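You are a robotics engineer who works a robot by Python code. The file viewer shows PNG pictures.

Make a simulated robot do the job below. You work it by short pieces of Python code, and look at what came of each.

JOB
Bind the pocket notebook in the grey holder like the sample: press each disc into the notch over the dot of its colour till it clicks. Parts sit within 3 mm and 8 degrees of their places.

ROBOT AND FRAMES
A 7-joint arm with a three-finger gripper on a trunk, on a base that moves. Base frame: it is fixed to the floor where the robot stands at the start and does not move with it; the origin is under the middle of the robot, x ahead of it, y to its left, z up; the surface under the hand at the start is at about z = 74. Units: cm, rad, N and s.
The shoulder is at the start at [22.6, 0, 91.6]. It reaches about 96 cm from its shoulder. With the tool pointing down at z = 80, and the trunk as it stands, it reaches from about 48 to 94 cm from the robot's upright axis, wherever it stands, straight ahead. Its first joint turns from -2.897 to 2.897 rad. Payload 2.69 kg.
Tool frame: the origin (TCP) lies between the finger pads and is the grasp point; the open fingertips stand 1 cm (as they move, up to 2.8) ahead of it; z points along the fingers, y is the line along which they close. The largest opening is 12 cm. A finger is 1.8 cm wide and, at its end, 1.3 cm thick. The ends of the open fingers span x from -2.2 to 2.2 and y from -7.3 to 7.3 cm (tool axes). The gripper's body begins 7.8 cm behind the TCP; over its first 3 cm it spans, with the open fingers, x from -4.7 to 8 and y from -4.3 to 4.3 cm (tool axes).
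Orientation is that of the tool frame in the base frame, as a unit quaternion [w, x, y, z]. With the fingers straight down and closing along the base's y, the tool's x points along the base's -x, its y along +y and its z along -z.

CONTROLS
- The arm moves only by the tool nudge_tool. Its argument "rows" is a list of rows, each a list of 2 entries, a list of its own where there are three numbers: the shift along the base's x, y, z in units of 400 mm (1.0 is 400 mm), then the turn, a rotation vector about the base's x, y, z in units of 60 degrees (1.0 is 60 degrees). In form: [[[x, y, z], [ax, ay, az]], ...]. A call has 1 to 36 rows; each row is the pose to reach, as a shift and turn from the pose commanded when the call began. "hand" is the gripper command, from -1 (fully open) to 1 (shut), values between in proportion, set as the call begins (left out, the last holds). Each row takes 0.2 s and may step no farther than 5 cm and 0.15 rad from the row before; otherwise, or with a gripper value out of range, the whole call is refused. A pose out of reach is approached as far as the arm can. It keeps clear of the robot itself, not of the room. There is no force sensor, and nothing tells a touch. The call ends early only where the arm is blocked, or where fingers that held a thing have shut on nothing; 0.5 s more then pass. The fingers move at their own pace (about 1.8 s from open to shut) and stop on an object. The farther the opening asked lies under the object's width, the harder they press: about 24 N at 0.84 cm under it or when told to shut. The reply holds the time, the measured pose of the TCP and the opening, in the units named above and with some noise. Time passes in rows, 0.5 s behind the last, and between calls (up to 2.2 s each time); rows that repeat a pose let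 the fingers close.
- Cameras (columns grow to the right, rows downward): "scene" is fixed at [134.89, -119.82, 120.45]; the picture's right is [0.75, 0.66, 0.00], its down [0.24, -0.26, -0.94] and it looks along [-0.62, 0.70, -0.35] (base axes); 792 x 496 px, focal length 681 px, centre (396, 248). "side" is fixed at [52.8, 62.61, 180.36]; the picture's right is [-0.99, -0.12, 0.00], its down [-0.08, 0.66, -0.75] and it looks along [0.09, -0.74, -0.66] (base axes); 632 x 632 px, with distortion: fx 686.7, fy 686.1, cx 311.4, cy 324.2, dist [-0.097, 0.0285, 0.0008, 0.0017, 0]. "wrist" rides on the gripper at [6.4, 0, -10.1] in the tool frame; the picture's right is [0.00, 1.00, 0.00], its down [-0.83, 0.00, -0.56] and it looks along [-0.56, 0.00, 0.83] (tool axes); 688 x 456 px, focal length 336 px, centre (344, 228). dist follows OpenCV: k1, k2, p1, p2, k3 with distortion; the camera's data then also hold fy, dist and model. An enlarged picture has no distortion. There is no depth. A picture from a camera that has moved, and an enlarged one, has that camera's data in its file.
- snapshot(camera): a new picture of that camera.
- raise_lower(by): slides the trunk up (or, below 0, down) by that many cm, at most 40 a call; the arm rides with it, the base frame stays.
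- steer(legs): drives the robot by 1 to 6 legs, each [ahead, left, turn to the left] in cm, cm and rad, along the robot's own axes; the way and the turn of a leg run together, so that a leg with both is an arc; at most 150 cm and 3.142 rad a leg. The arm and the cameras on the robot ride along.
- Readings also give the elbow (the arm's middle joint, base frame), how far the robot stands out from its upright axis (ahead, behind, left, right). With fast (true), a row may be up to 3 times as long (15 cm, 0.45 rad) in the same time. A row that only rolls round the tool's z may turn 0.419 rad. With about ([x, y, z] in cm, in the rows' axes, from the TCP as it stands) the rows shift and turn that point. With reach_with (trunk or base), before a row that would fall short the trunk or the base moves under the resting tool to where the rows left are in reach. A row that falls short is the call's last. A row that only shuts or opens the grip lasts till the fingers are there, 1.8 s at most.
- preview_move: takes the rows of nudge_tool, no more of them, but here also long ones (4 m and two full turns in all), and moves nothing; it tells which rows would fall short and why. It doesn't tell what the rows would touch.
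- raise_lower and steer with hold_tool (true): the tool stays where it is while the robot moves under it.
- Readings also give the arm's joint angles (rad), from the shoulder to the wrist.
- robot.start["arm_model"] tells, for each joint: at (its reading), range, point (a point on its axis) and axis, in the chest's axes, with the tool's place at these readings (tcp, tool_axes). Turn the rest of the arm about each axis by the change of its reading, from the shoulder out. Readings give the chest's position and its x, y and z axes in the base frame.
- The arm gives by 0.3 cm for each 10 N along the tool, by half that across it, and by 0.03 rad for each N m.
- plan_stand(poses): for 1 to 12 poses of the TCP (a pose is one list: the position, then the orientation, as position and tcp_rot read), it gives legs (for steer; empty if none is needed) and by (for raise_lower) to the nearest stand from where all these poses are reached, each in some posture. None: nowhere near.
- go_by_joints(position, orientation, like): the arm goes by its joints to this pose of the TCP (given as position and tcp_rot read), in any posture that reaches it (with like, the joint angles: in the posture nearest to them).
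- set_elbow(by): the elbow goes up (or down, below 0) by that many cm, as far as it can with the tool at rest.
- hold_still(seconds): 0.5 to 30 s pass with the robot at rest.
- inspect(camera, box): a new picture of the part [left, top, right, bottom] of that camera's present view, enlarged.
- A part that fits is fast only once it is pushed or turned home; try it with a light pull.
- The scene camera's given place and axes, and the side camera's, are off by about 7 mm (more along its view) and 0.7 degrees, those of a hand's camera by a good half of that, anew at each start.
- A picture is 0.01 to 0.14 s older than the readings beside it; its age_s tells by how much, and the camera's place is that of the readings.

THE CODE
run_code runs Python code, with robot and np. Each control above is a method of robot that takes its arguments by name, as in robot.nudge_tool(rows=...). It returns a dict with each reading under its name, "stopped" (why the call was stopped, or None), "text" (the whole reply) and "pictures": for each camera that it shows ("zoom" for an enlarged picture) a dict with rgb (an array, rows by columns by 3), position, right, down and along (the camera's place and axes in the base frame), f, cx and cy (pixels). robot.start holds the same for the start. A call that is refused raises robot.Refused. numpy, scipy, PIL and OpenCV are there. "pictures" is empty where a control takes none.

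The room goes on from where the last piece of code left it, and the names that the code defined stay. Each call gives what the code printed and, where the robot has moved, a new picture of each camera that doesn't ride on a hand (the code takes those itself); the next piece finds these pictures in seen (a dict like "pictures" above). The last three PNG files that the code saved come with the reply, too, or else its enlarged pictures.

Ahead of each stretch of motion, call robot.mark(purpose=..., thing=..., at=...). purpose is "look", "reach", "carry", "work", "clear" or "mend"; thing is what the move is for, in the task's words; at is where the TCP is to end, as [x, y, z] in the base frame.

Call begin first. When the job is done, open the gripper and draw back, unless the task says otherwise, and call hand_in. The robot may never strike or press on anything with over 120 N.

Request:
begin()

```text
The code runs in /workdir/runs/start0.
clock: 0.0
position: [57.33, -0.35, 97.79]
tcp_rot: [0.001, 0.001, 1.0, 0.0]
grip_width: 12.01
joint angles: [-1.115, 1.974, 0.969, 1.965, 0.932, 1.908, 2.054]
elbow: [39.12, 27.85, 107.8]
trunk travel left (down, up): [-49.3, 12.0]
robot x, y, heading: [0.02, -0.04, 0.0]
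stands out: [62.3, 30.6, 34.4, 30.6]
chest position: [12.7, -0.02, 91.56]
chest axes: [[1.0, 0.0, 0.0], [0.0, 1.0, 0.0], [0.0, 0.0, 1.0]]
at 0 s; pictures: scene, side
```

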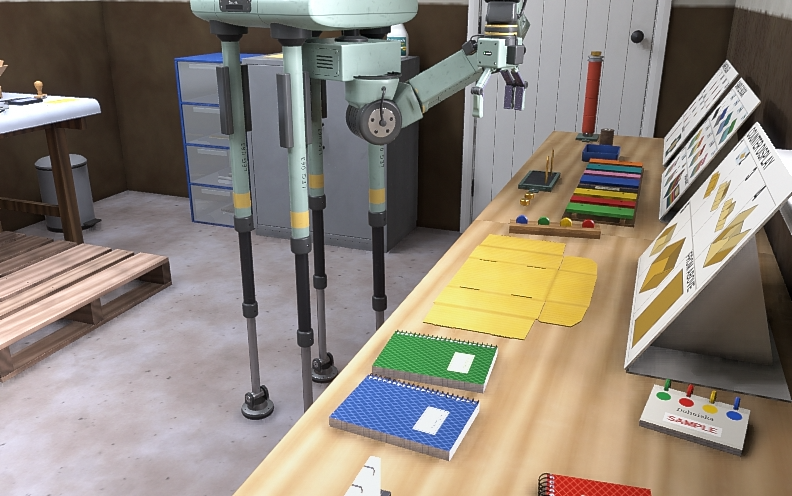

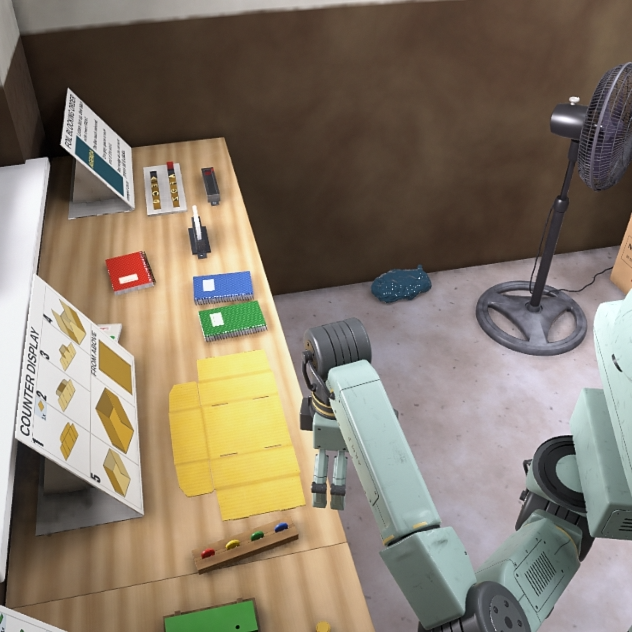

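```python
from PIL import Image
print({k:v for k,v in robot.start.items() if k not in('pictures',)})
def save(p,name):
    Image.fromarray(np.asarray(p['rgb']).astype(np.uint8)).save(name)
def zoom(cam,box,name):
    r=robot.inspect(camera=cam,box=box)
    p=r['pictures']['zoom']; save(p,name)
    print(name,{k:v for k,v in p.items() if k!='rgb'},p['rgb'].shape)
    return p
z1=zoom('side',[180,500,310,600],'a.png')
z2=zoom('side',[160,185,240,265],'b.png')
z3=zoom('scene',[630,365,760,465],'c.png')
```

```text
{'stopped': None, 'text': 'clock: 0.0\nposition: [57.33, -0.35, 97.79]\ntcp_rot: [0.001, 0.001, 1.0, 0.0]\ngrip_width: 12.01\njoint angles: [-1.115, 1.974, 0.969, 1.965, 0.932, 1.908, 2.054]\nelbow: [39.12, 27.85, 107.8]\ntrunk travel left (down, up): [-49.3, 12.0]\nrobot x, y, heading: [0.02, -0.04, 0.0]\nstands out: [62.3, 30.6, 34.4, 30.6]\nchest position: [12.7, -0.02, 91.56]\nchest axes: [[1.0, 0.0, 0.0], [0.0, 1.0, 0.0], [0.0, 0.0, 1.0]]', 'clock': 0.0, 'position': [57.33, -0.35, 97.79], 'tcp_rot': [0.001, 0.001, 1.0, 0.0], 'grip_width': 12.01, 'joint angles': [-1.115, 1.974, 0.969, 1.965, 0.932, 1.908, 2.054], 'elbow': [39.12, 27.85, 107.8], 'trunk travel left (down, up)': [-49.3, 12.0], 'robot x, y, heading': [0.02, -0.04, 0.0], 'stands out': [62.3, 30.6, 34.4, 30.6], 'chest position': [12.7, -0.02, 91.56], 'chest axes': [[1.0, 0.0, 0.0], [0.0, 1.0, 0.0], [0.0, 0.0, 1.0]], 'arm_model': {'at': [-1.11544, 1.97414, 0.96883, 1.96454, 0.9327, 1.90695, 2.0539], 'range': [[-2.86234, 2.86234], [-1.15192, 2.16421], [-2.56563, 2.56563], [0.03491, 2.56563], [-2.86234, 2.86234], [-2.00713, 2.00713], [-3.00197, 3.00197]], 'point': [[10.0, 0.0, 10.0], [10.0, 0.0, 0.0], [14.37, 8.92, 4.24], [26.83, 27.75, 15.96], [34.07, 20.05, 21.75], [44.79, -0.41, 29.84], [44.79, -0.41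, 22.84]], 'axis': [[0.0, 0.0, -1.0], [0.8981, -0.4398, 0.0], [0.4045, 0.826, 0.3924], [0.6508, 0.0415, -0.7581], [0.4381, -0.836, 0.3303], [0.8857, 0.4642, 0.0], [0.0002, -0.0004, -1.0]], 'slides': [False, False, False, False, False, False, False], 'tcp': [44.8, -0.42, 6.3], 'tool_axes': [[-1.0, 0.0005, -0.0002], [0.0005, 1.0, -0.0004], [0.0002, -0.0004, -1.0]]}}
a.png {'position': array([ 52.8 ,  62.61, 180.36]), 'right': array([-0.9924, -0.1234,  0.    ]), 'down': array([-0.0818,  0.6582, -0.7484]), 'along': array([ 0.0923, -0.7427, -0.6632]), 'f': 3269.8, 'cx': 638.8, 'cy': -774.9, 'age_s': 0.097} (632, 632, 3)
b.png {'position': array([ 52.8 ,  62.61, 180.36]), 'right': array([-0.9924, -0.1234,  0.    ]), 'down': array([-0.0818,  0.6582, -0.7484]), 'along': array([ 0.0923, -0.7427, -0.6632]), 'f': 5325.9, 'cx': 1186.8, 'cy': 1092.1, 'age_s': 0.097} (632, 632, 3)
c.png {'position': array([ 134.89, -119.82,  120.45]), 'right': array([0.7475, 0.6642, 0.    ]), 'down': array([ 0.2351, -0.2646, -0.9352]), 'along': array([-0.6212,  0.6991, -0.354 ]), 'f': 3379.6, 'cx': -1087.0, 'cy': -580.3, 'age_s': 0.101} (496, 792, 3)
at 0 s; pictures: a.png, b.png, c.png
```

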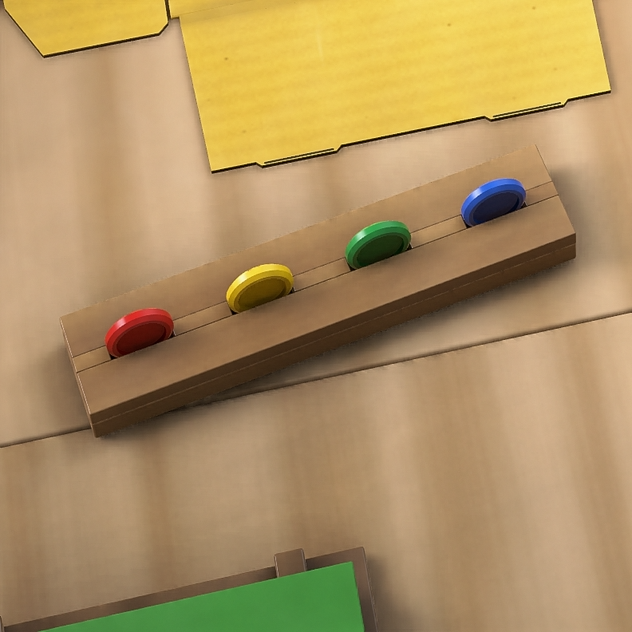

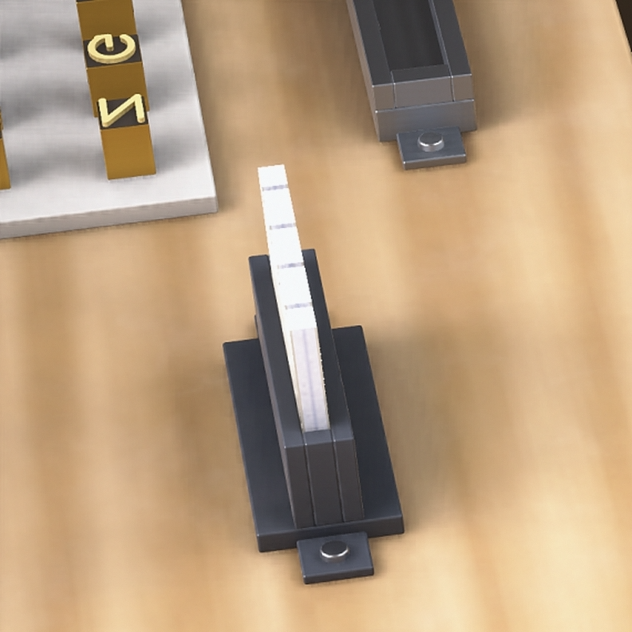

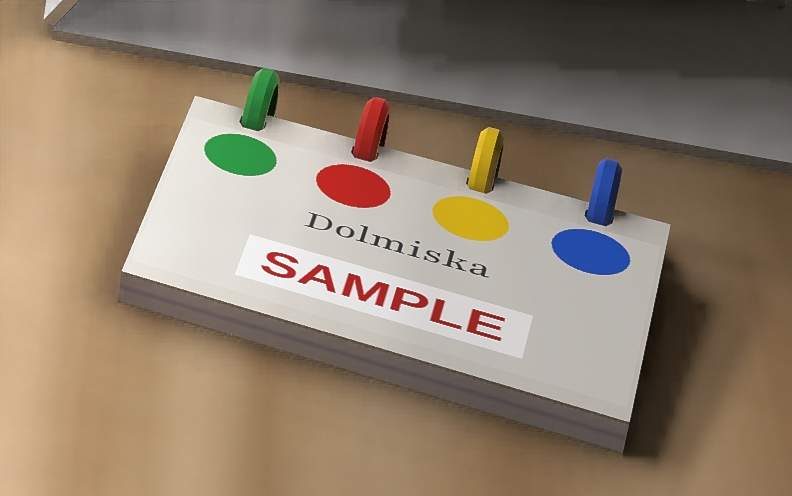

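```python
z4=zoom('scene',[500,195,610,255],'a.png')
z5=zoom('scene',[325,436,425,496],'b.png')
w=robot.snapshot(camera='wrist')['pictures']['wrist']; save(w,'c.png'); print({k:v for k,v in w.items() if k!='rgb'})
```

```text
a.png {'position': array([ 134.89, -119.82,  120.45]), 'right': array([0.7475, 0.6642, 0.    ]), 'down': array([ 0.2351, -0.2646, -0.9352]), 'along': array([-0.6212,  0.6991, -0.354 ]), 'f': 4905.9, 'cx': -748.8, 'cy': 413.6, 'age_s': 0.101} (496, 792, 3)
b.png {'position': array([ 134.89, -119.82,  120.45]), 'right': array([0.7475, 0.6642, 0.    ]), 'down': array([ 0.2351, -0.2646, -0.9352]), 'along': array([-0.6212,  0.6991, -0.354 ]), 'f': 5396.5, 'cx': 562.3, 'cy': -1468.2, 'age_s': 0.101} (496, 792, 3)
{'position': array([ 51.06,  -0.43, 108.05]), 'right': array([-0.0045,  1.    , -0.0013]), 'down': array([0.8316, 0.0044, 0.5554]), 'along': array([ 0.5554,  0.0014, -0.8316]), 'f': 335.6, 'cx': 344.0, 'cy': 228.0, 'age_s': 0.098}
at 0 s; pictures: a.png, b.png, c.png
```

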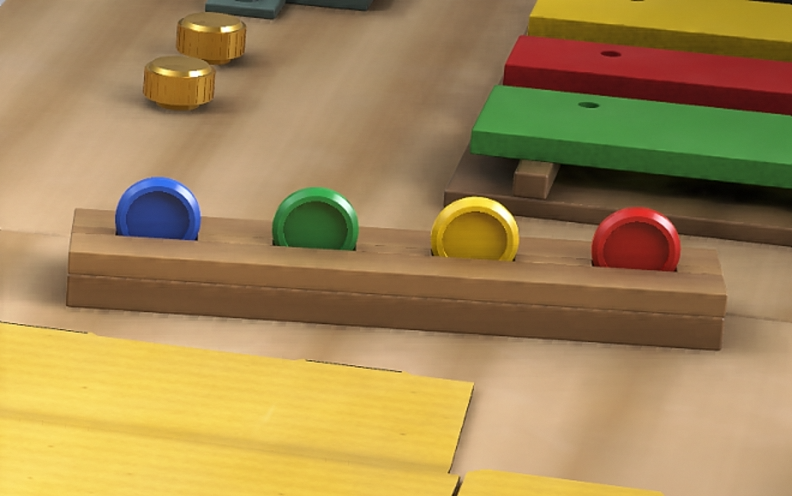

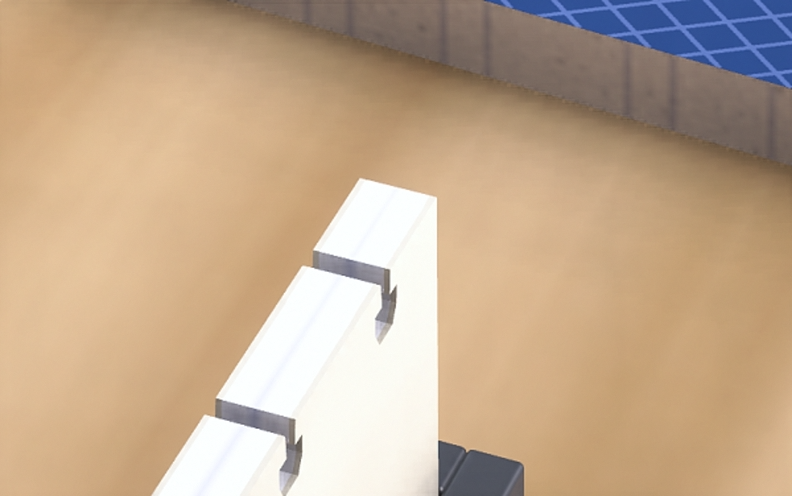

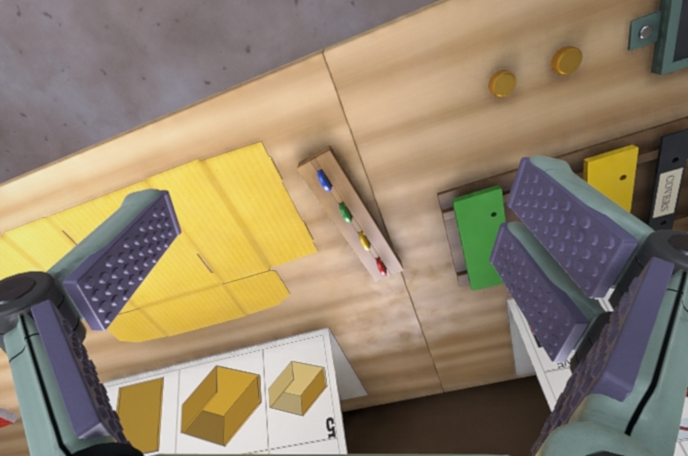

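```python
import cv2
np.set_printoptions(precision=3,suppress=True,linewidth=160)
def ray(p,u,v):
    d=np.array(p['along'])+np.array(p['right'])*(u-p['cx'])/p['f']+np.array(p['down'])*(v-p['cy'])/p['f']
    return np.array(p['position'],float),d/np.linalg.norm(d)
def atz(p,u,v,z):
    o,d=ray(p,u,v); return o+d*(z-o[2])/d[2]
def tri(*obs):
    A=np.zeros((3,3));b=np.zeros(3);R=[ray(*o) for o in obs]
    for o,d in R:
        M=np.eye(3)-np.outer(d,d);A+=M;b+=M@o
    x=np.linalg.solve(A,b)
    return x,[round(float(np.linalg.norm(np.cross(x-o,d))),2) for o,d in R]
def proj(p,x):
    d=np.array(x)-p['position']; a=d@p['along']
    return np.array([p['cx']+p['f']*(d@p['right'])/a,p['cy']+p['f']*(d@p['down'])/a])
for n,a,b,c in [('blue',(493,204),(158,219),(324,181)),('green',(378,246),(315,229),(345,212)),('yellow',(260,289),(475,240),(364,241)),('red',(139,334),(636,250),(381,267))]:
    print(n,tri((z1,*a),(z4,*b)),tri((z1,*a),(z4,*b),(w,*c)))
print('nb corner',tri((z2,316,327),(z5,360,179)),tri((z2,289,330),(z5,437,197)))
print('n1',tri((z2,298,306),(z5,346,267)),'n2',tri((z2,290,265),(z5,250,417)))
for uv in [(298,306),(290,265),(283,226),(275,187),(271,166)]: print(atz(z2,*uv,81))
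z6=zoom('wrist',[280,135,430,295],'a.png')
z7=zoom('side',[80,310,140,360],'b.png')
```

```text
blue (array([65.579, -1.575, 75.435]), [0.55, 0.55]) (array([66.036, -2.111, 75.62 ]), [0.82, 0.68, 0.74])
green (array([69.406,  0.653, 75.454]), [0.53, 0.53]) (array([69.834,  0.124, 75.648]), [0.79, 0.65, 0.72])
yellow (array([73.26 ,  2.878, 75.453]), [0.5, 0.5]) (array([73.695,  2.364, 75.698]), [0.77, 0.65, 0.76])
red (array([77.092,  5.137, 75.467]), [0.49, 0.49]) (array([77.534,  4.614, 75.761]), [0.78, 0.67, 0.82])
nb corner (array([ 99.992, -83.415,  81.307]), [0.41, 0.41]) (array([100.847, -83.08 ,  81.32 ]), [0.39, 0.39])
n1 (array([100.912, -84.604,  81.292]), [0.41, 0.41]) n2 (array([101.819, -87.04 ,  81.287]), [0.4, 0.4])
[101.333 -84.66   81.   ]
[102.229 -87.098  81.   ]
[103.079 -89.467  81.   ]
[103.98  -91.881  81.   ]
[104.463 -93.203  81.   ]
a.png {'position': array([ 51.06,  -0.43, 108.05]), 'right': array([-0.004,  1.   , -0.001]), 'down': array([0.832, 0.004, 0.555]), 'along': array([ 0.555,  0.001, -0.832]), 'f': 956.5, 'cx': 312.6, 'cy': 265.1, 'age_s': 0.098} (456, 688, 3)
b.png {'position': array([ 52.8 ,  62.61, 180.36]), 'right': array([-0.992, -0.123,  0.   ]), 'down': array([-0.082,  0.658, -0.748]), 'along': array([ 0.092, -0.743, -0.663]), 'f': 7024.8, 'cx': 2398.1, 'cy': 204.6, 'age_s': 0.097} (632, 632, 3)
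at 0 s; pictures: a.png, b.png
```

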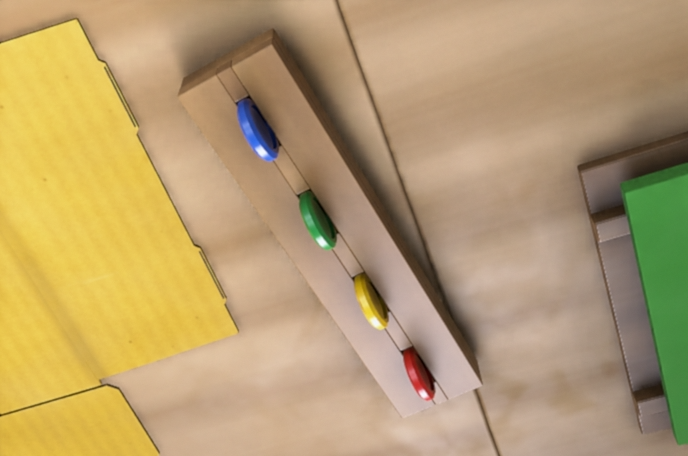

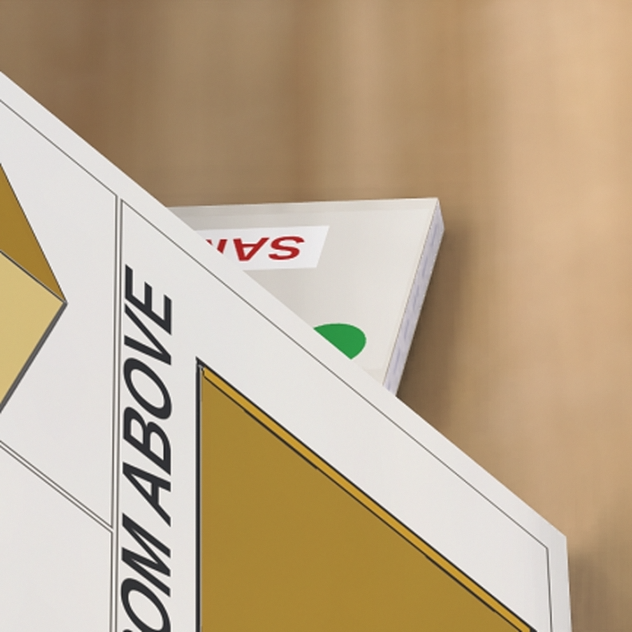

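```python
from scipy.spatial.transform import Rotation as Rot
S0=robot.start['pictures']
for uv in [(0,183),(324,50),(440,0)]: print('edge',atz(w,*uv,74))
for uv in [(235,494),(470,225),(552,132)]: print('edge sc',atz(S0['scene'],*uv,74))
R0=np.array([[-1,0,0],[0,1,0],[0,0,-1.]])
def Ryaw(deg): return Rot.from_euler('z',deg,degrees=True).as_matrix()@R0
def q_of(R):
    q=Rot.from_matrix(R).as_quat(); return [float(q[3]),float(q[0]),float(q[1]),float(q[2])]
def R_of(q): return Rot.from_quat([q[1],q[2],q[3],q[0]]).as_matrix()
poses=[[66,-2,78]+q_of(Ryaw(30)),[73.7,2.4,78]+q_of(Ryaw(30)),[73.7,2.4,88]+q_of(Ryaw(30)),[101,-84.6,83]+q_of(Ryaw(20.5)),[103.8,-92,83]+q_of(Ryaw(20.5)),[103.8,-92,91]+q_of(Ryaw(20.5))]
print(robot.plan_stand(poses=poses))
print(robot.plan_stand(poses=poses+[[77.5,4.6,78]+q_of(Ryaw(30))]))
za=zoom('scene',[455,40,555,130],'a.png')
zb=zoom('side',[290,420,380,520],'b.png')
for uv in [(256,412),(321,378)]: print('wheel',atz(S0['scene'],*uv,0))
```

```text
edge [ 67.94  -38.977  74.   ]
edge [54.525 -2.26  74.   ]
edge [50.754  7.58  74.   ]
edge sc [ 87.009 -89.824  74.   ]
edge sc [55.951 -7.429 74.   ]
edge sc [18.024 93.887 74.   ]
{'stopped': None, 'text': 'legs: [[45.0, -52.5, 0.0]]\nby: 0.0', 'legs': [[45.0, -52.5, 0.0]], 'by': 0.0, 'pictures': {}}
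{'stopped': None, 'text': 'legs: [[45.0, -52.5, 0.0]]\nby: 10.0', 'legs': [[45.0, -52.5, 0.0]], 'by': 10.0, 'pictures': {}}
a.png {'position': array([ 134.89, -119.82,  120.45]), 'right': array([0.748, 0.664, 0.   ]), 'down': array([ 0.235, -0.265, -0.935]), 'along': array([-0.621,  0.699, -0.354]), 'f': 3755.1, 'cx': -204.7, 'cy': 1146.3, 'age_s': 0.101} (496, 792, 3)
b.png {'position': array([ 52.8 ,  62.61, 180.36]), 'right': array([-0.992, -0.123,  0.   ]), 'down': array([-0.082,  0.658, -0.748]), 'along': array([ 0.092, -0.743, -0.663]), 'f': 4277.8, 'cx': 168.3, 'cy': -598.5, 'age_s': 0.097} (632, 632, 3)
wheel [-14.495 -16.038   0.   ]
wheel [-14.111  10.378   0.   ]
at 0 s; pictures: scene, side, a.png, b.png
```

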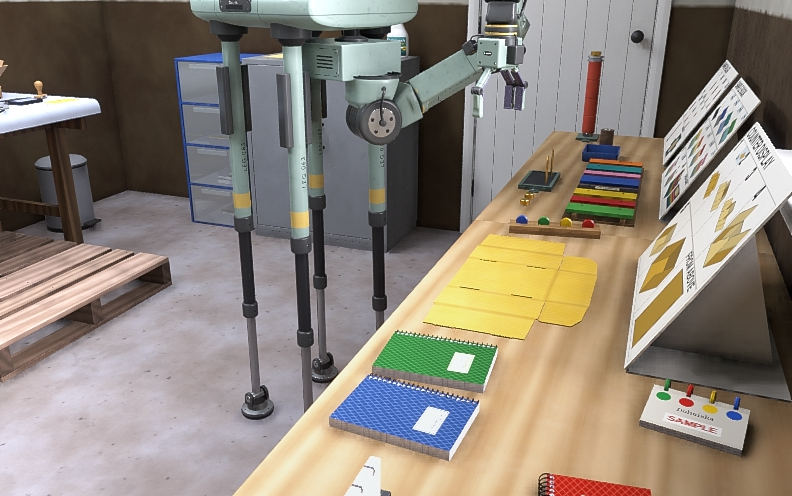

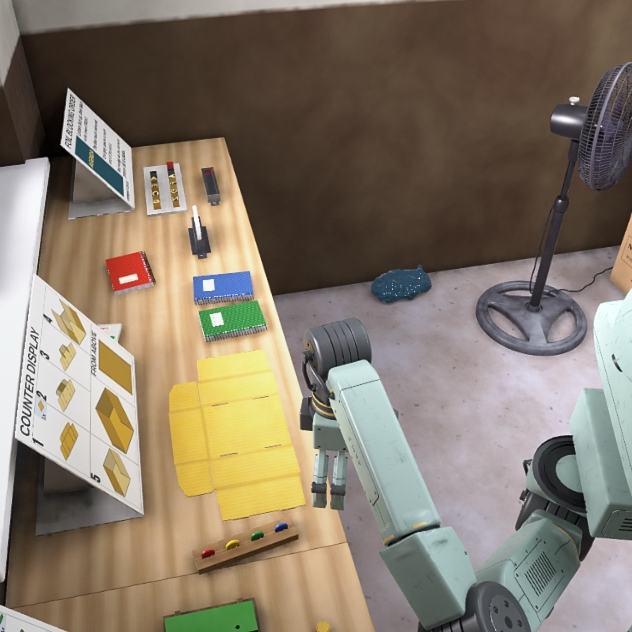

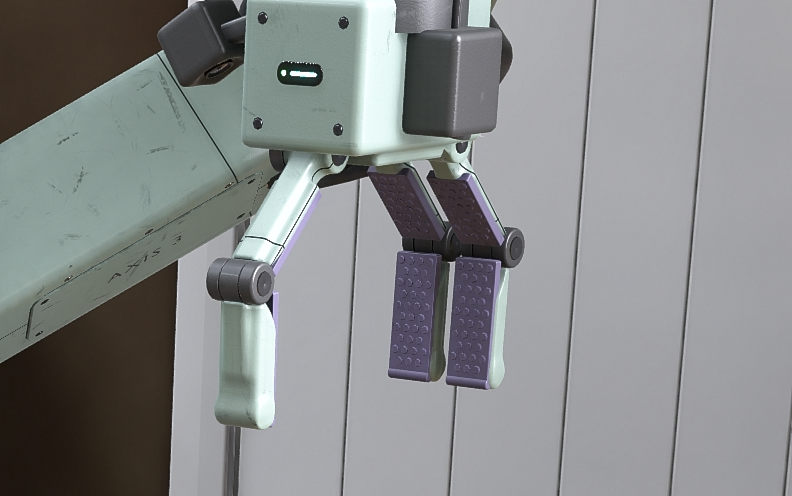

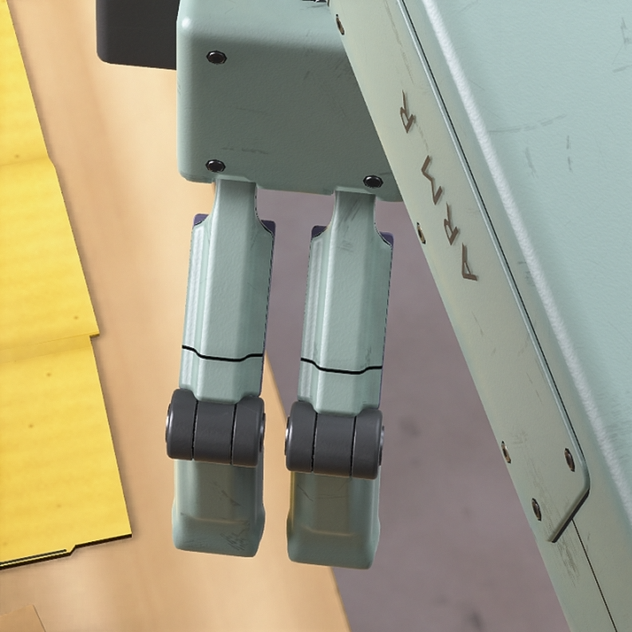

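```python
for i in range(5):
    r=robot.snapshot(camera='wrist'); p=r['pictures']['wrist']; print(p['position'],p['right'],p['along'],[k for k in r])
print(r['text'])
AM=robot.start['arm_model']
def fk(q):
    T=np.eye(4); pts=[]
    for i in range(7):
        a=np.array(AM['axis'][i]);a=a/np.linalg.norm(a);p=np.array(AM['point'][i])
        pts.append((T@np.r_[p,1])[:3])
        R=Rot.from_rotvec(a*(q[i]-AM['at'][i])).as_matrix(); Ti=np.eye(4);Ti[:3,:3]=R;Ti[:3,3]=p-R@p; T=T@Ti
    return (T@np.r_[AM['tcp'],1])[:3],T[:3,:3]@np.array(AM['tool_axes']).T,pts
cmdP=np.array([57.4,-0.4,97.85]);cmdR=R0.copy()
def row(P,R): return [[float(x) for x in (np.array(P)-cmdP)/40],[float(x) for x in Rot.from_matrix(R@cmdR.T).as_rotvec()/np.radians(60)]]
th=np.radians(20.5);nn=np.array([np.cos(th),np.sin(th),0]);tt=np.array([-np.sin(th),np.cos(th),0]);zz=np.array([0,0,1.])
def test(n,t,hd,up=0):
    B=nn*n+tt*t;Rb=Rot.from_euler('z',hd,degrees=True).as_matrix()
    L=[([103.8,-92,90],20.5),([103.8,-92,83],20.5),([103.8,-92,90],20.5),([73.7,2.4,88],30),([73.7,2.4,78],30),([73.7,2.4,88],30),([101,-84.6,90],20.5),([101,-84.6,83],20.5),([101,-84.6,90],20.5),([66,-2,88],30),([66,-2,78],30)]
    rows=[row(Rb.T@(np.array(P)-B)-zz*up,Ryaw(y-hd)) for P,y in L]
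    try:
        print(n,t,hd,up,B,robot.preview_move(rows=rows)['text'])
    except robot.Refused as e: print(e)
test(12,-72,20.5);test(12,-72,20.5,10);test(12,-76,35,10);test(8,-72,20.5,10)
```

```text
[ 51.06  -0.43 108.05] [-0.004  1.    -0.001] [ 0.555  0.001 -0.832] ['stopped', 'text', 'taken', 'pictures']
[ 51.06  -0.43 108.05] [-0.004  1.    -0.001] [ 0.555  0.001 -0.832] ['stopped', 'text', 'taken', 'pictures']
[ 51.06  -0.43 108.05] [-0.004  1.    -0.001] [ 0.555  0.001 -0.832] ['stopped', 'text', 'taken', 'pictures']
[ 51.06  -0.43 108.05] [-0.004  1.    -0.001] [ 0.555  0.001 -0.832] ['stopped', 'text', 'taken', 'pictures']
[ 51.06  -0.43 108.05] [-0.004  1.    -0.001] [ 0.555  0.001 -0.832] ['stopped', 'text', 'taken', 'pictures']
taken
12 -72 20.5 0 [ 36.455 -63.238   0.   ] would fall short: row 4, 5, 6, 7, 10, 11 (row 4: joint 6, 7 at its end (1 is at the shoulder); short by 8.1 cm and 0.0 rad; another posture of the arm reaches the last pose; with reach_with the robot looks for a place from which the rows are in reach)
12 -72 20.5 10 [ 36.455 -63.238   0.   ] would fall short: row 4, 5, 6, 7, 10, 11 (row 4: joint 7 at its end (1 is at the shoulder); short by 7.6 cm and 0.0 rad; another posture of the arm reaches the last pose; with reach_with the robot looks for a place from which the rows are in reach)
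row 11 goes too far
8 -72 20.5 10 [ 32.708 -64.639   0.   ] would fall short: row 4, 5, 6, 7, 10, 11 (row 4: joint 7 at its end (1 is at the shoulder); short by 7.9 cm and 0.0 rad; another posture of the arm reaches the last pose; with reach_with the robot looks for a place from which the rows are in reach)
at 0 s; pictures: scene, side
```

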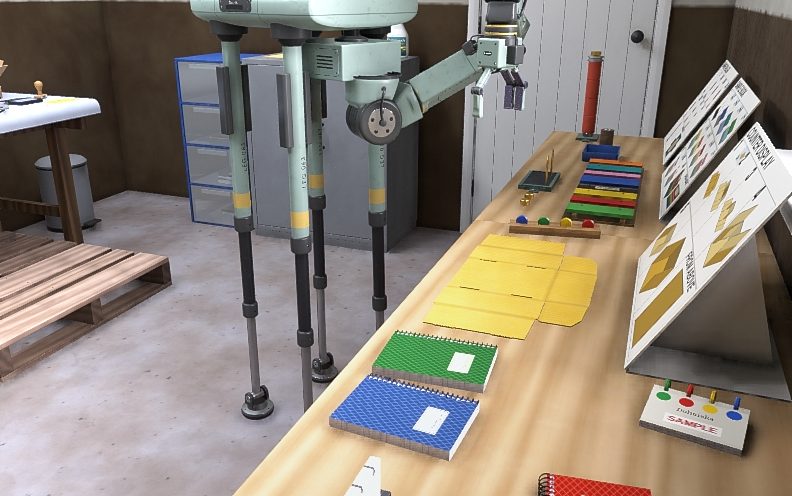

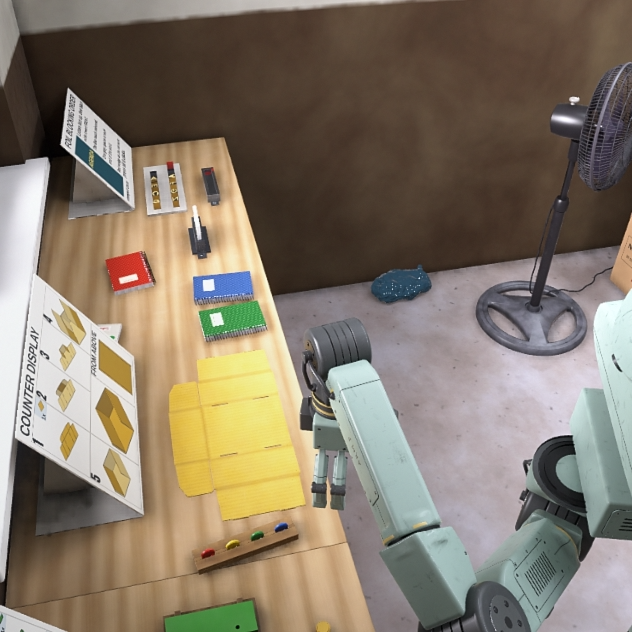

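```python
def rowy(P,y,y0=0): return [[float(x) for x in (np.array(P)-cmdP)/40],[0,0,float((y-y0)/60)]]
def test(n,t,hd,up=0):
    B=nn*n+tt*t;Rb=Rot.from_euler('z',hd,degrees=True).as_matrix()
    mid=nn*72+tt*-72+zz*92
    L=[([103.8,-92,90],20.5),([103.8,-92,83],20.5),([103.8,-92,90],20.5),(mid,115),([73.7,2.4,86],210),([73.7,2.4,78],210),([66,-2,78],210),([66,-2,86],210),(mid,115),([101,-84.6,90],20.5),([101,-84.6,83],20.5)]
    rows=[rowy(Rb.T@(np.array(P)-B)-zz*up,y-hd) for P,y in L]
    try:
        print(n,t,hd,up,B,robot.preview_move(rows=rows)['text'])
    except robot.Refused as e: print(e)
test(10,-72,20.5);test(10,-72,20.5,10);test(10,-72,0,0);test(10,-66,0,0);test(10,-66,0,10);test(14,-66,0,0)
print(robot.preview_move(rows=[rowy([77.5,4.6,85],30),rowy([77.5,4.6,78],30),rowy([77.5,4.6,92],30)])['text'])
```

```text
10 -72 20.5 0 [ 34.582 -63.938   0.   ] every row is in reach
10 -72 20.5 10 [ 34.582 -63.938   0.   ] every row is in reach
10 -72 0 0 [ 34.582 -63.938   0.   ] every row is in reach
10 -66 0 0 [ 32.48  -58.318   0.   ] would fall short: row 7 (row 7: the arm would meet the robot's body; short by 0.9 cm and 0.0 rad; another posture of the arm reaches the last pose; with reach_with the robot looks for a place from which the rows are in reach)
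10 -66 0 10 [ 32.48  -58.318   0.   ] would fall short: row 7, 8, 9, 10, 11 (row 7: the arm would meet the robot's body; short by 1.1 cm and 0.0 rad; another posture of the arm reaches the last pose; with reach_with the robot looks for a place from which the rows are in reach)
14 -66 0 0 [ 36.227 -56.917   0.   ] would fall short: row 7, 8, 9, 10, 11 (row 7: the arm would meet the robot's body; short by 5.0 cm and 0.0 rad; another posture of the arm reaches the last pose; with reach_with the robot looks for a place from which the rows are in reach)
every row is in reach
at 0 s; pictures: scene, side
```

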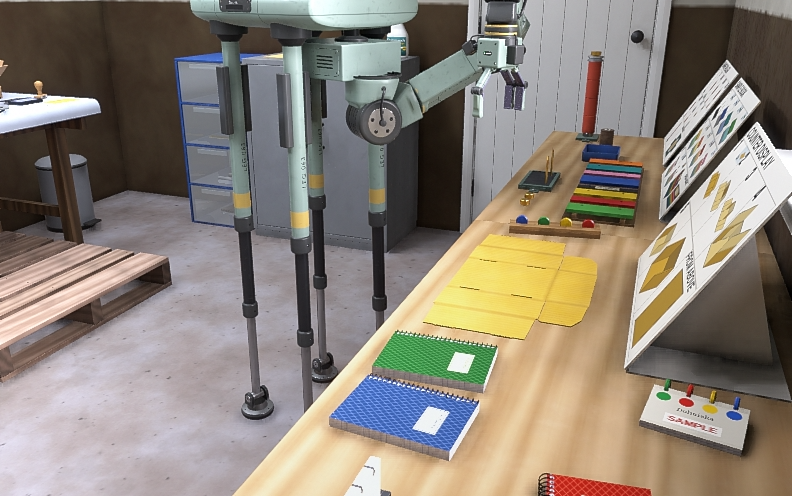

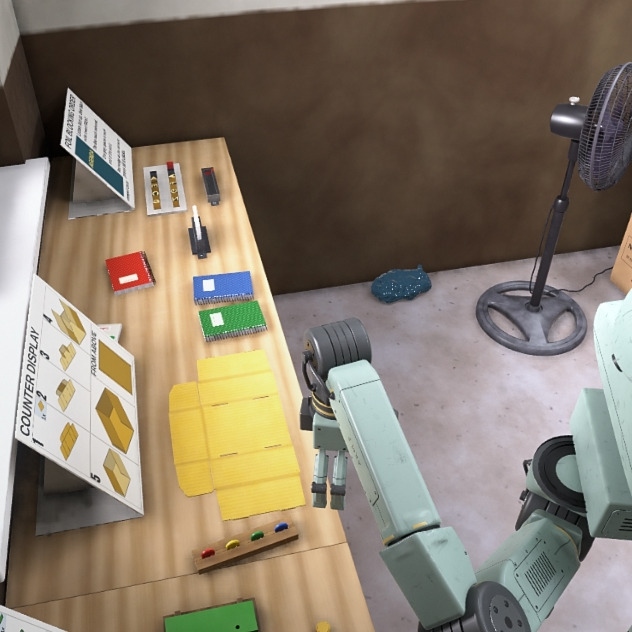

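```python
from scipy.interpolate import CubicSpline,PchipInterpolator
cmdY=0.0; LOG=[]; last=robot.start
def show(r):
    R=R_of(r['tcp_rot']); e=Rot.from_matrix(R@Ryaw(cmdY).T).as_rotvec()
    print('t',r['clock'],'pos',r['position'],'cmd',cmdP,round(cmdY,2),'roterr deg',np.degrees(e),'grip',r['grip_width'],'stopped',r['stopped'],'\n  q',r['joint angles'],'elbow',r['elbow'],'base',r['robot x, y, heading'],'chest',r['chest position'])
def send(PY,hand=None):
    global cmdP,cmdY,last
    rows=[rowy(p[:3],p[3],cmdY) for p in PY]
    kw={} if hand is None else {'hand':float(hand)}
    r=robot.nudge_tool(rows=rows,**kw)
    cmdP=np.array(PY[-1][:3],float);cmdY=float(PY[-1][3]);last=r
    LOG.append((cmdP.copy(),cmdY,r));show(r);return r
def line(P,Y,n):
    a=np.r_[cmdP,cmdY];b=np.r_[P,Y]
    s=np.arange(1,n+1)/n; s=s*s*(3-2*s) if n>2 else s
    return [a+(b-a)*k for k in s]
def hand_for(wd): return 1-wd/6.0
def wsnap(name=None):
    p=robot.snapshot(camera='wrist')['pictures']['wrist']; p['cmdP']=cmdP.copy();p['cmdY']=cmdY;p['rd']=last
    if name: save(p,name)
    return p
def zoom(cam,box,name=None):
    p=robot.inspect(camera=cam,box=[int(round(b)) for b in box])['pictures']['zoom']; p['cmdP']=cmdP.copy();p['cmdY']=cmdY;p['rd']=last
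    if name: save(p,name)
    return p
robot.mark(purpose='reach',thing='red disc',at=[77.5,4.6,78.3])
r=send(line([77.5,4.4,84.5],30.2,10),hand=hand_for(2.2))
w1=wsnap('a.png')
c=proj(S0['scene'],[77.3,5,80]); s1=zoom('scene',[c[0]-66,c[1]-41,c[0]+66,c[1]+41],'b.png')
w1z=zoom('wrist',[258,150,430,264],'c.png')
```

```text
t 2.5 pos [77.4, 4.39, 84.38] cmd [77.5  4.4 84.5] 30.2 roterr deg [-0.17   0.191 -0.072] grip 2.15 stopped None 
  q [-0.867, 1.85, 1.445, 1.501, 1.293, 1.71, 1.943] elbow [47.5, 23.9, 101.98] base [0.02, -0.04, 0.0] chest [12.7, -0.02, 91.51]
at 2 s; pictures: scene, side, a.png, b.png, c.png
```

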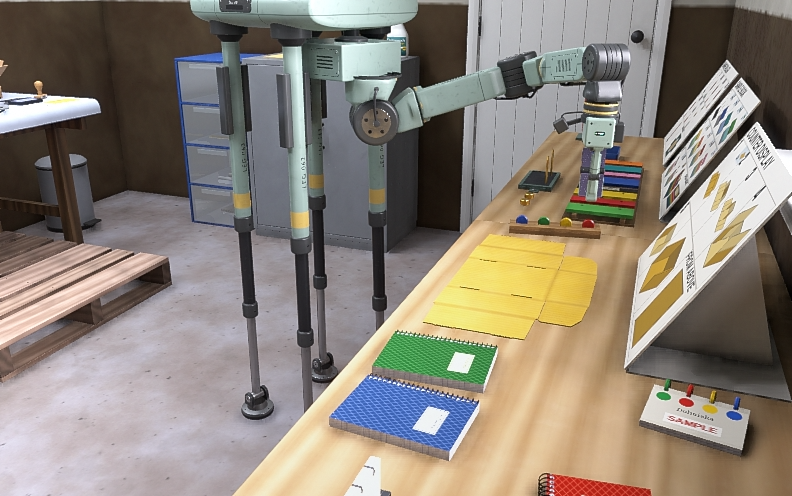

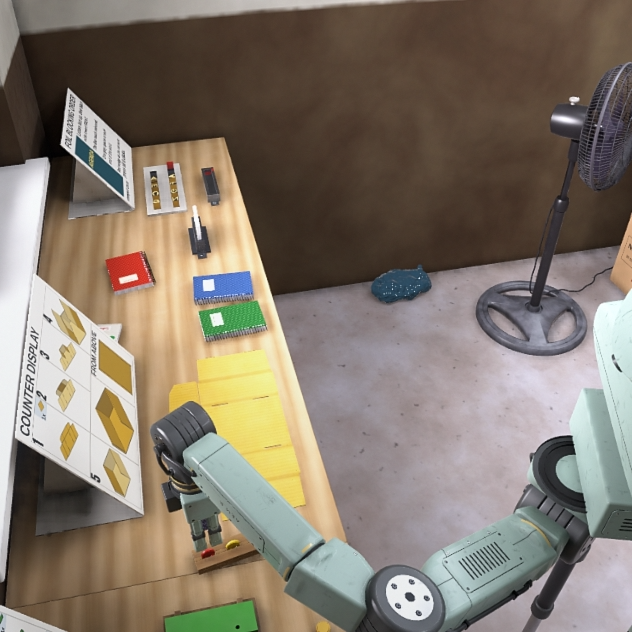

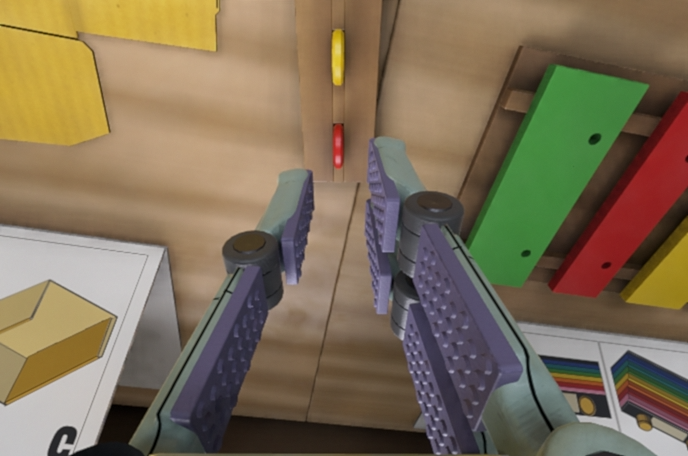

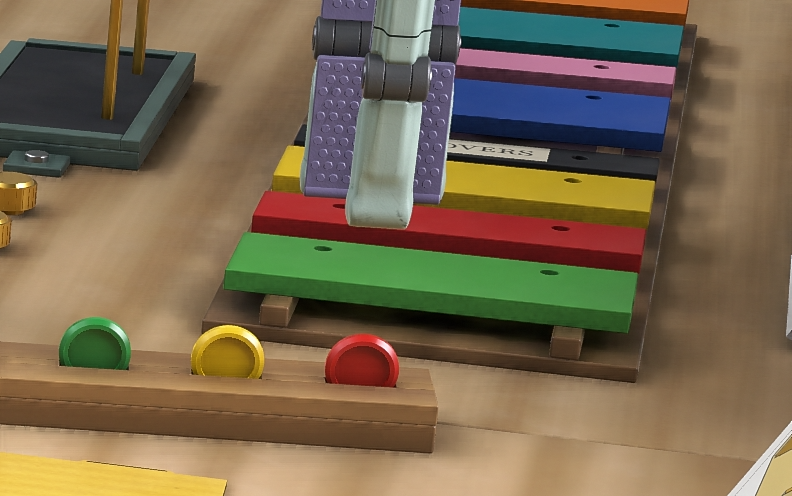

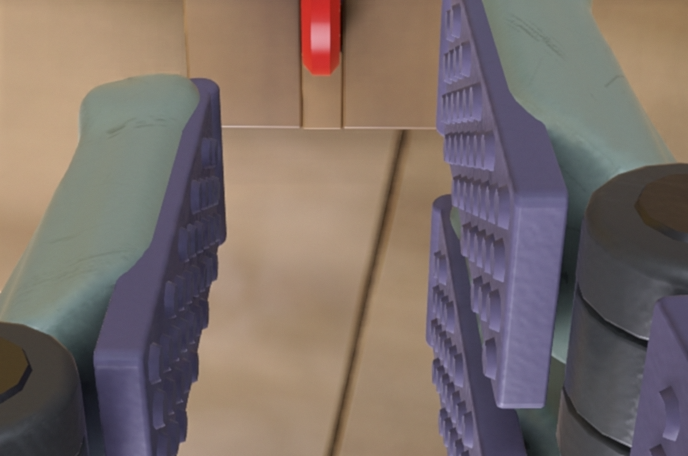

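```python
w1a=zoom('wrist',[268,105,418,204],'a.png')
w1b=zoom('wrist',[268,10,418,109],'b.png')
d1=zoom('side',[180,505,255,580],'c.png')
```

```text
at 2 s; pictures: a.png, b.png, c.png
```

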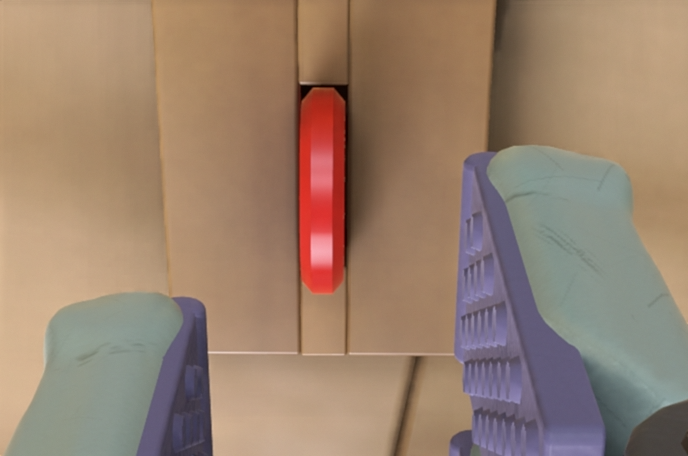

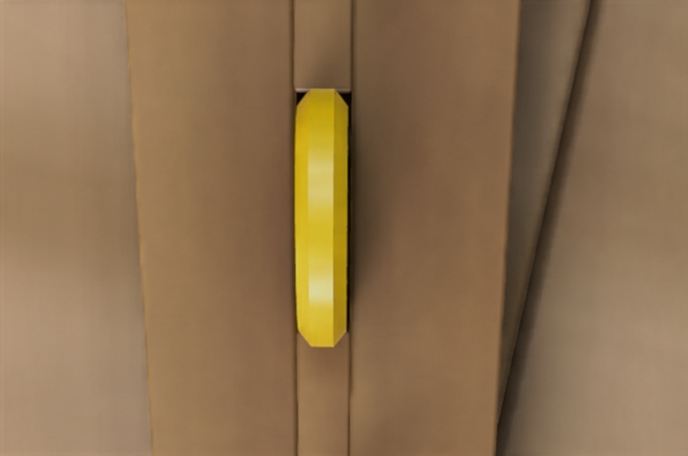

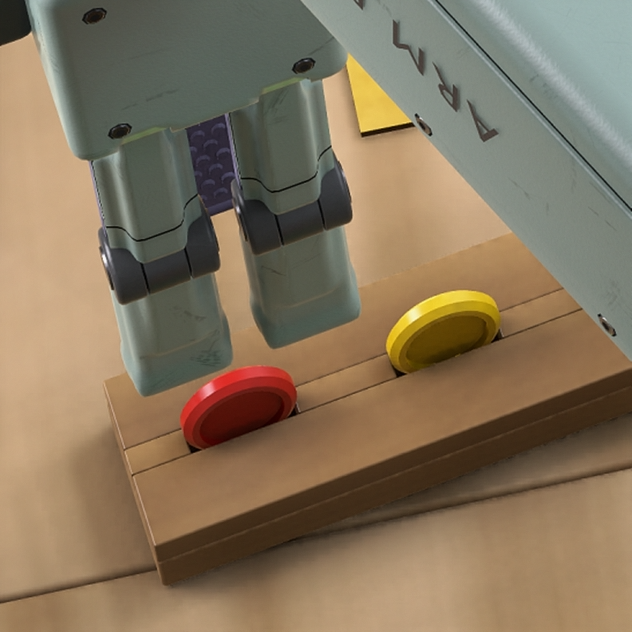

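```python
def onplane(p,u,v,P0,nrm):
    o,d=ray(p,u,v); return o+d*((P0-o)@nrm)/(d@nrm)
P=np.array([77.43,4.39,84.42]);R=Ryaw(30.2)
def tl(p,u,v,y): return R.T@(onplane(p,u,v,P+R[:,1]*y,R[:,1])-P)
print('padL',tl(s1,303,196,1.2),'padR',tl(s1,440,204,1.2))
print('disc c',tl(s1,362,370,-0.17),'top',tl(s1,362,333,-0.17),'l',tl(s1,325,368,-0.17),'r',tl(s1,399,372,-0.17))
print('rack top slot edge',tl(s1,362,385.5,-0.45),'corner',tl(s1,437,406,-0.17-1.8),'bottom',tl(s1,433,453,-0.17-1.8))
print('wrist red',tl(w1a,323,87,-0.32),tl(w1a,323,294,-0.32))
Pz=np.array([57.4,-0.4,97.85])
for uv in [(389,379),(487,390)]: print('open tip',R0.T@(onplane(za,*uv,Pz+R0[:,1]*6.12,R0[:,1])-Pz))
def crop(p,box,k,name):
    im=Image.fromarray(p['rgb'].astype(np.uint8)).crop(box); im=im.resize((im.width*k,im.height*k),Image.BICUBIC); im.save(name)
crop(s1,(280,160,480,420),4,'a.png')
# wrist: disc centre from its angular size
def disc_from(p,u,v1,v2,rad):
    o,a=ray(p,u,v1);_,b=ray(p,u,v2);h=np.arccos(a@b)/2;m=(a+b)/np.linalg.norm(a+b);return o+m*rad/np.sin(h)
for rad in (1.2,1.25): print(rad,disc_from(w1a,323,87,294,rad),disc_from(w1b,322,89,347,rad))
print(tri((w1a,323,191),(z6,419,374)),tri((w1b,322,222),(z6,371,302)),tri((w1a,300,354),(z6,434,404)))
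```

```text
padL [2.885 1.2   3.036] padR [-1.581  1.2    3.055]
disc c [ 0.496 -0.17   8.619] top [ 0.623 -0.17   7.31 ] l [ 1.709 -0.17   8.629] r [-0.713 -0.17   8.608]
rack top slot edge [ 0.468 -0.45   9.076] corner [-1.87  -1.97   9.125] bottom [-1.912 -1.97  10.79 ]
wrist red [ 2.359 -0.32   3.039] [ 0.65  -0.32   2.613]
open tip [3.122 6.12  1.231]
open tip [-1.303  6.12   1.173]
1.2 [77.836  4.157 76.754] [74.079  1.977 76.647]
1.25 [78.073  4.28  76.011] [74.16   2.009 75.901]
(array([78.015,  4.257, 76.158]), [0.01, 0.01]) (array([74.121,  2.011, 76.231]), [0.02, 0.02]) (array([80.374,  5.201, 75.471]), [0.04, 0.04])
at 2 s; pictures: a.png
```

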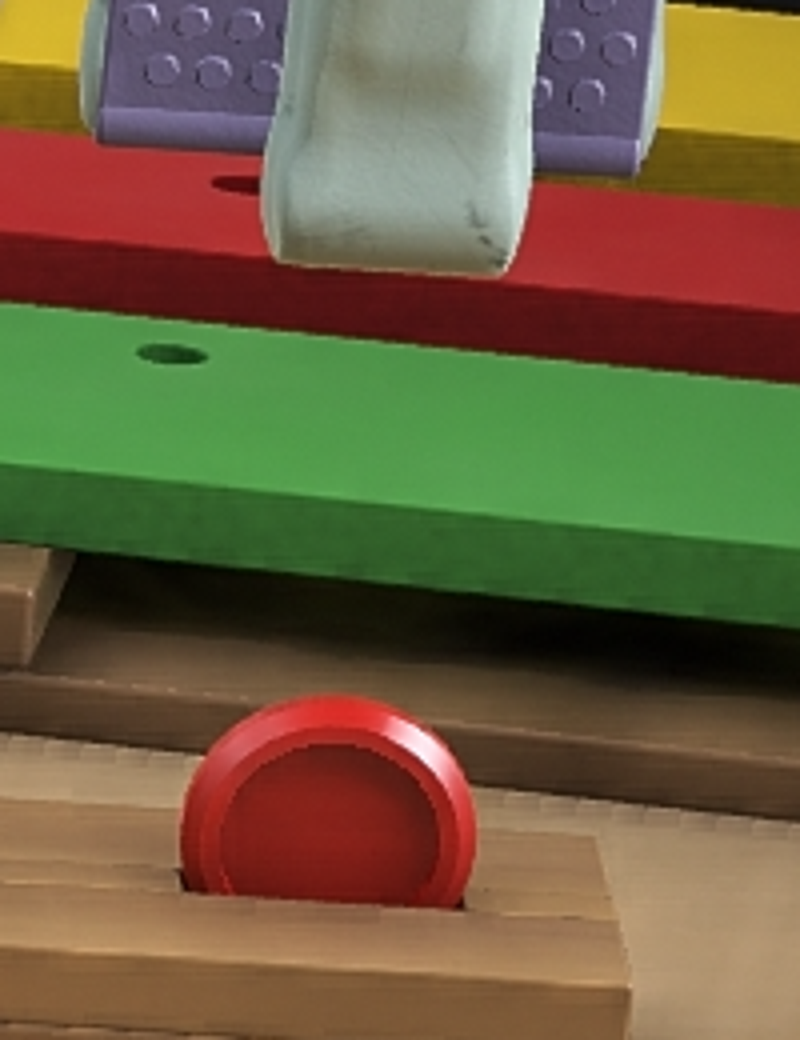

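```python
C=atz(z5,437,197,81.5)
def fc(u,v):
    x=onplane(z5,u,v,C,nn)-C; return np.array([x@tt,x[2]])
zn=zoom('scene',[345,456,409,496],'a.png')
for uv in [(389,269),(381,283),(389,296),(397,285),(396,305),(380,345),(375,322),(375,335),(294,419),(286,435),(302,435),(301,460),(283,494)]: print(uv,fc(*uv))
print('thick',(atz(z5,360,179,81.5)-C)@nn)
zs=zoom('scene',[652,370,748,430],'b.png')
for uv in [(195,97),(670,224),(629,422),(122,270)]: print(atz(z3,*uv,75))
```

```text
(389, 269) [-1.387  0.047]
(381, 283) [-1.613  0.029]
(389, 296) [-1.397 -0.308]
(397, 285) [-1.17 -0.33]
(396, 305) [-1.205 -0.573]
(380, 345) [-1.666 -0.764]
(375, 322) [-1.794 -0.358]
(375, 335) [-1.799 -0.528]
(294, 419) [-3.976  0.04 ]
(286, 435) [-4.187 -0.003]
(302, 435) [-3.781 -0.322]
(301, 460) [-3.82 -0.62]
(283, 494) [-4.296 -0.687]
thick -0.9310183979823894
[110.501 -44.435  75.   ]
[120.966 -42.455  75.   ]
[122.513 -50.864  75.   ]
[112.165 -52.71   75.   ]
at 2 s; pictures: a.png, b.png
```

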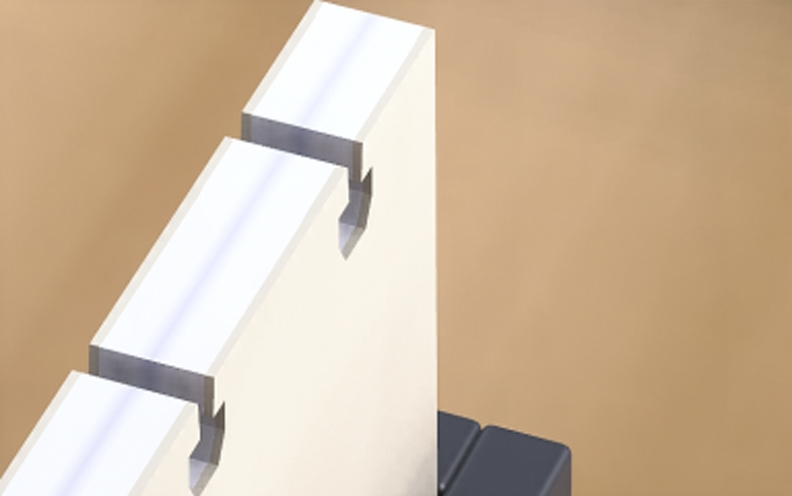

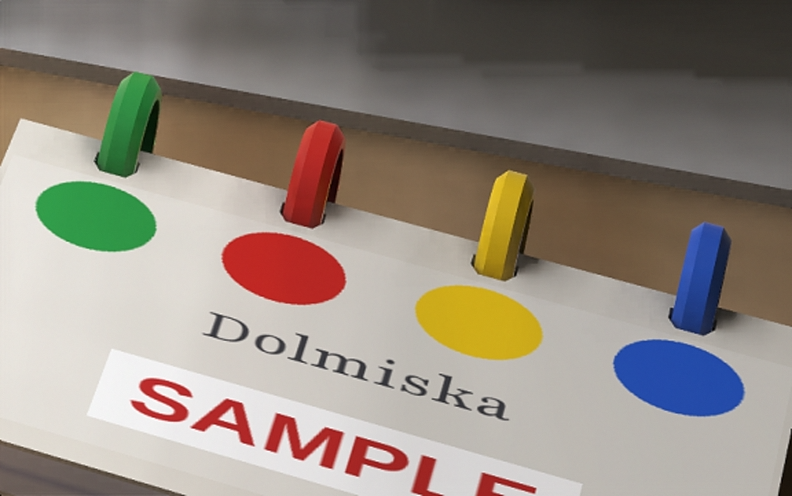

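```python
r=send(line([77.75,4.33,78.77],30.2,6))
w2=wsnap('a.png')
c=proj(S0['scene'],[77.3,5,80]); SB=[c[0]-66,c[1]-41,c[0]+66,c[1]+41]; s2=zoom('scene',SB)
crop(s2,(260,260,460,440),4,'b.png')
WB=[280,120,400,200]
w2z=zoom('wrist',[268,125,418,224],'c.png')
```

```text
t 4.0 pos [77.76, 4.4, 78.83] cmd [77.75  4.33 78.77] 30.2 roterr deg [-0.332 -0.09  -0.072] grip 2.15 stopped None 
  q [-0.874, 1.78, 1.508, 1.553, 1.358, 1.634, 1.923] elbow [48.03, 24.6, 99.12] base [0.02, -0.04, 0.0] chest [12.7, -0.02, 91.51]
at 4 s; pictures: scene, side, a.png, b.png, c.png
```

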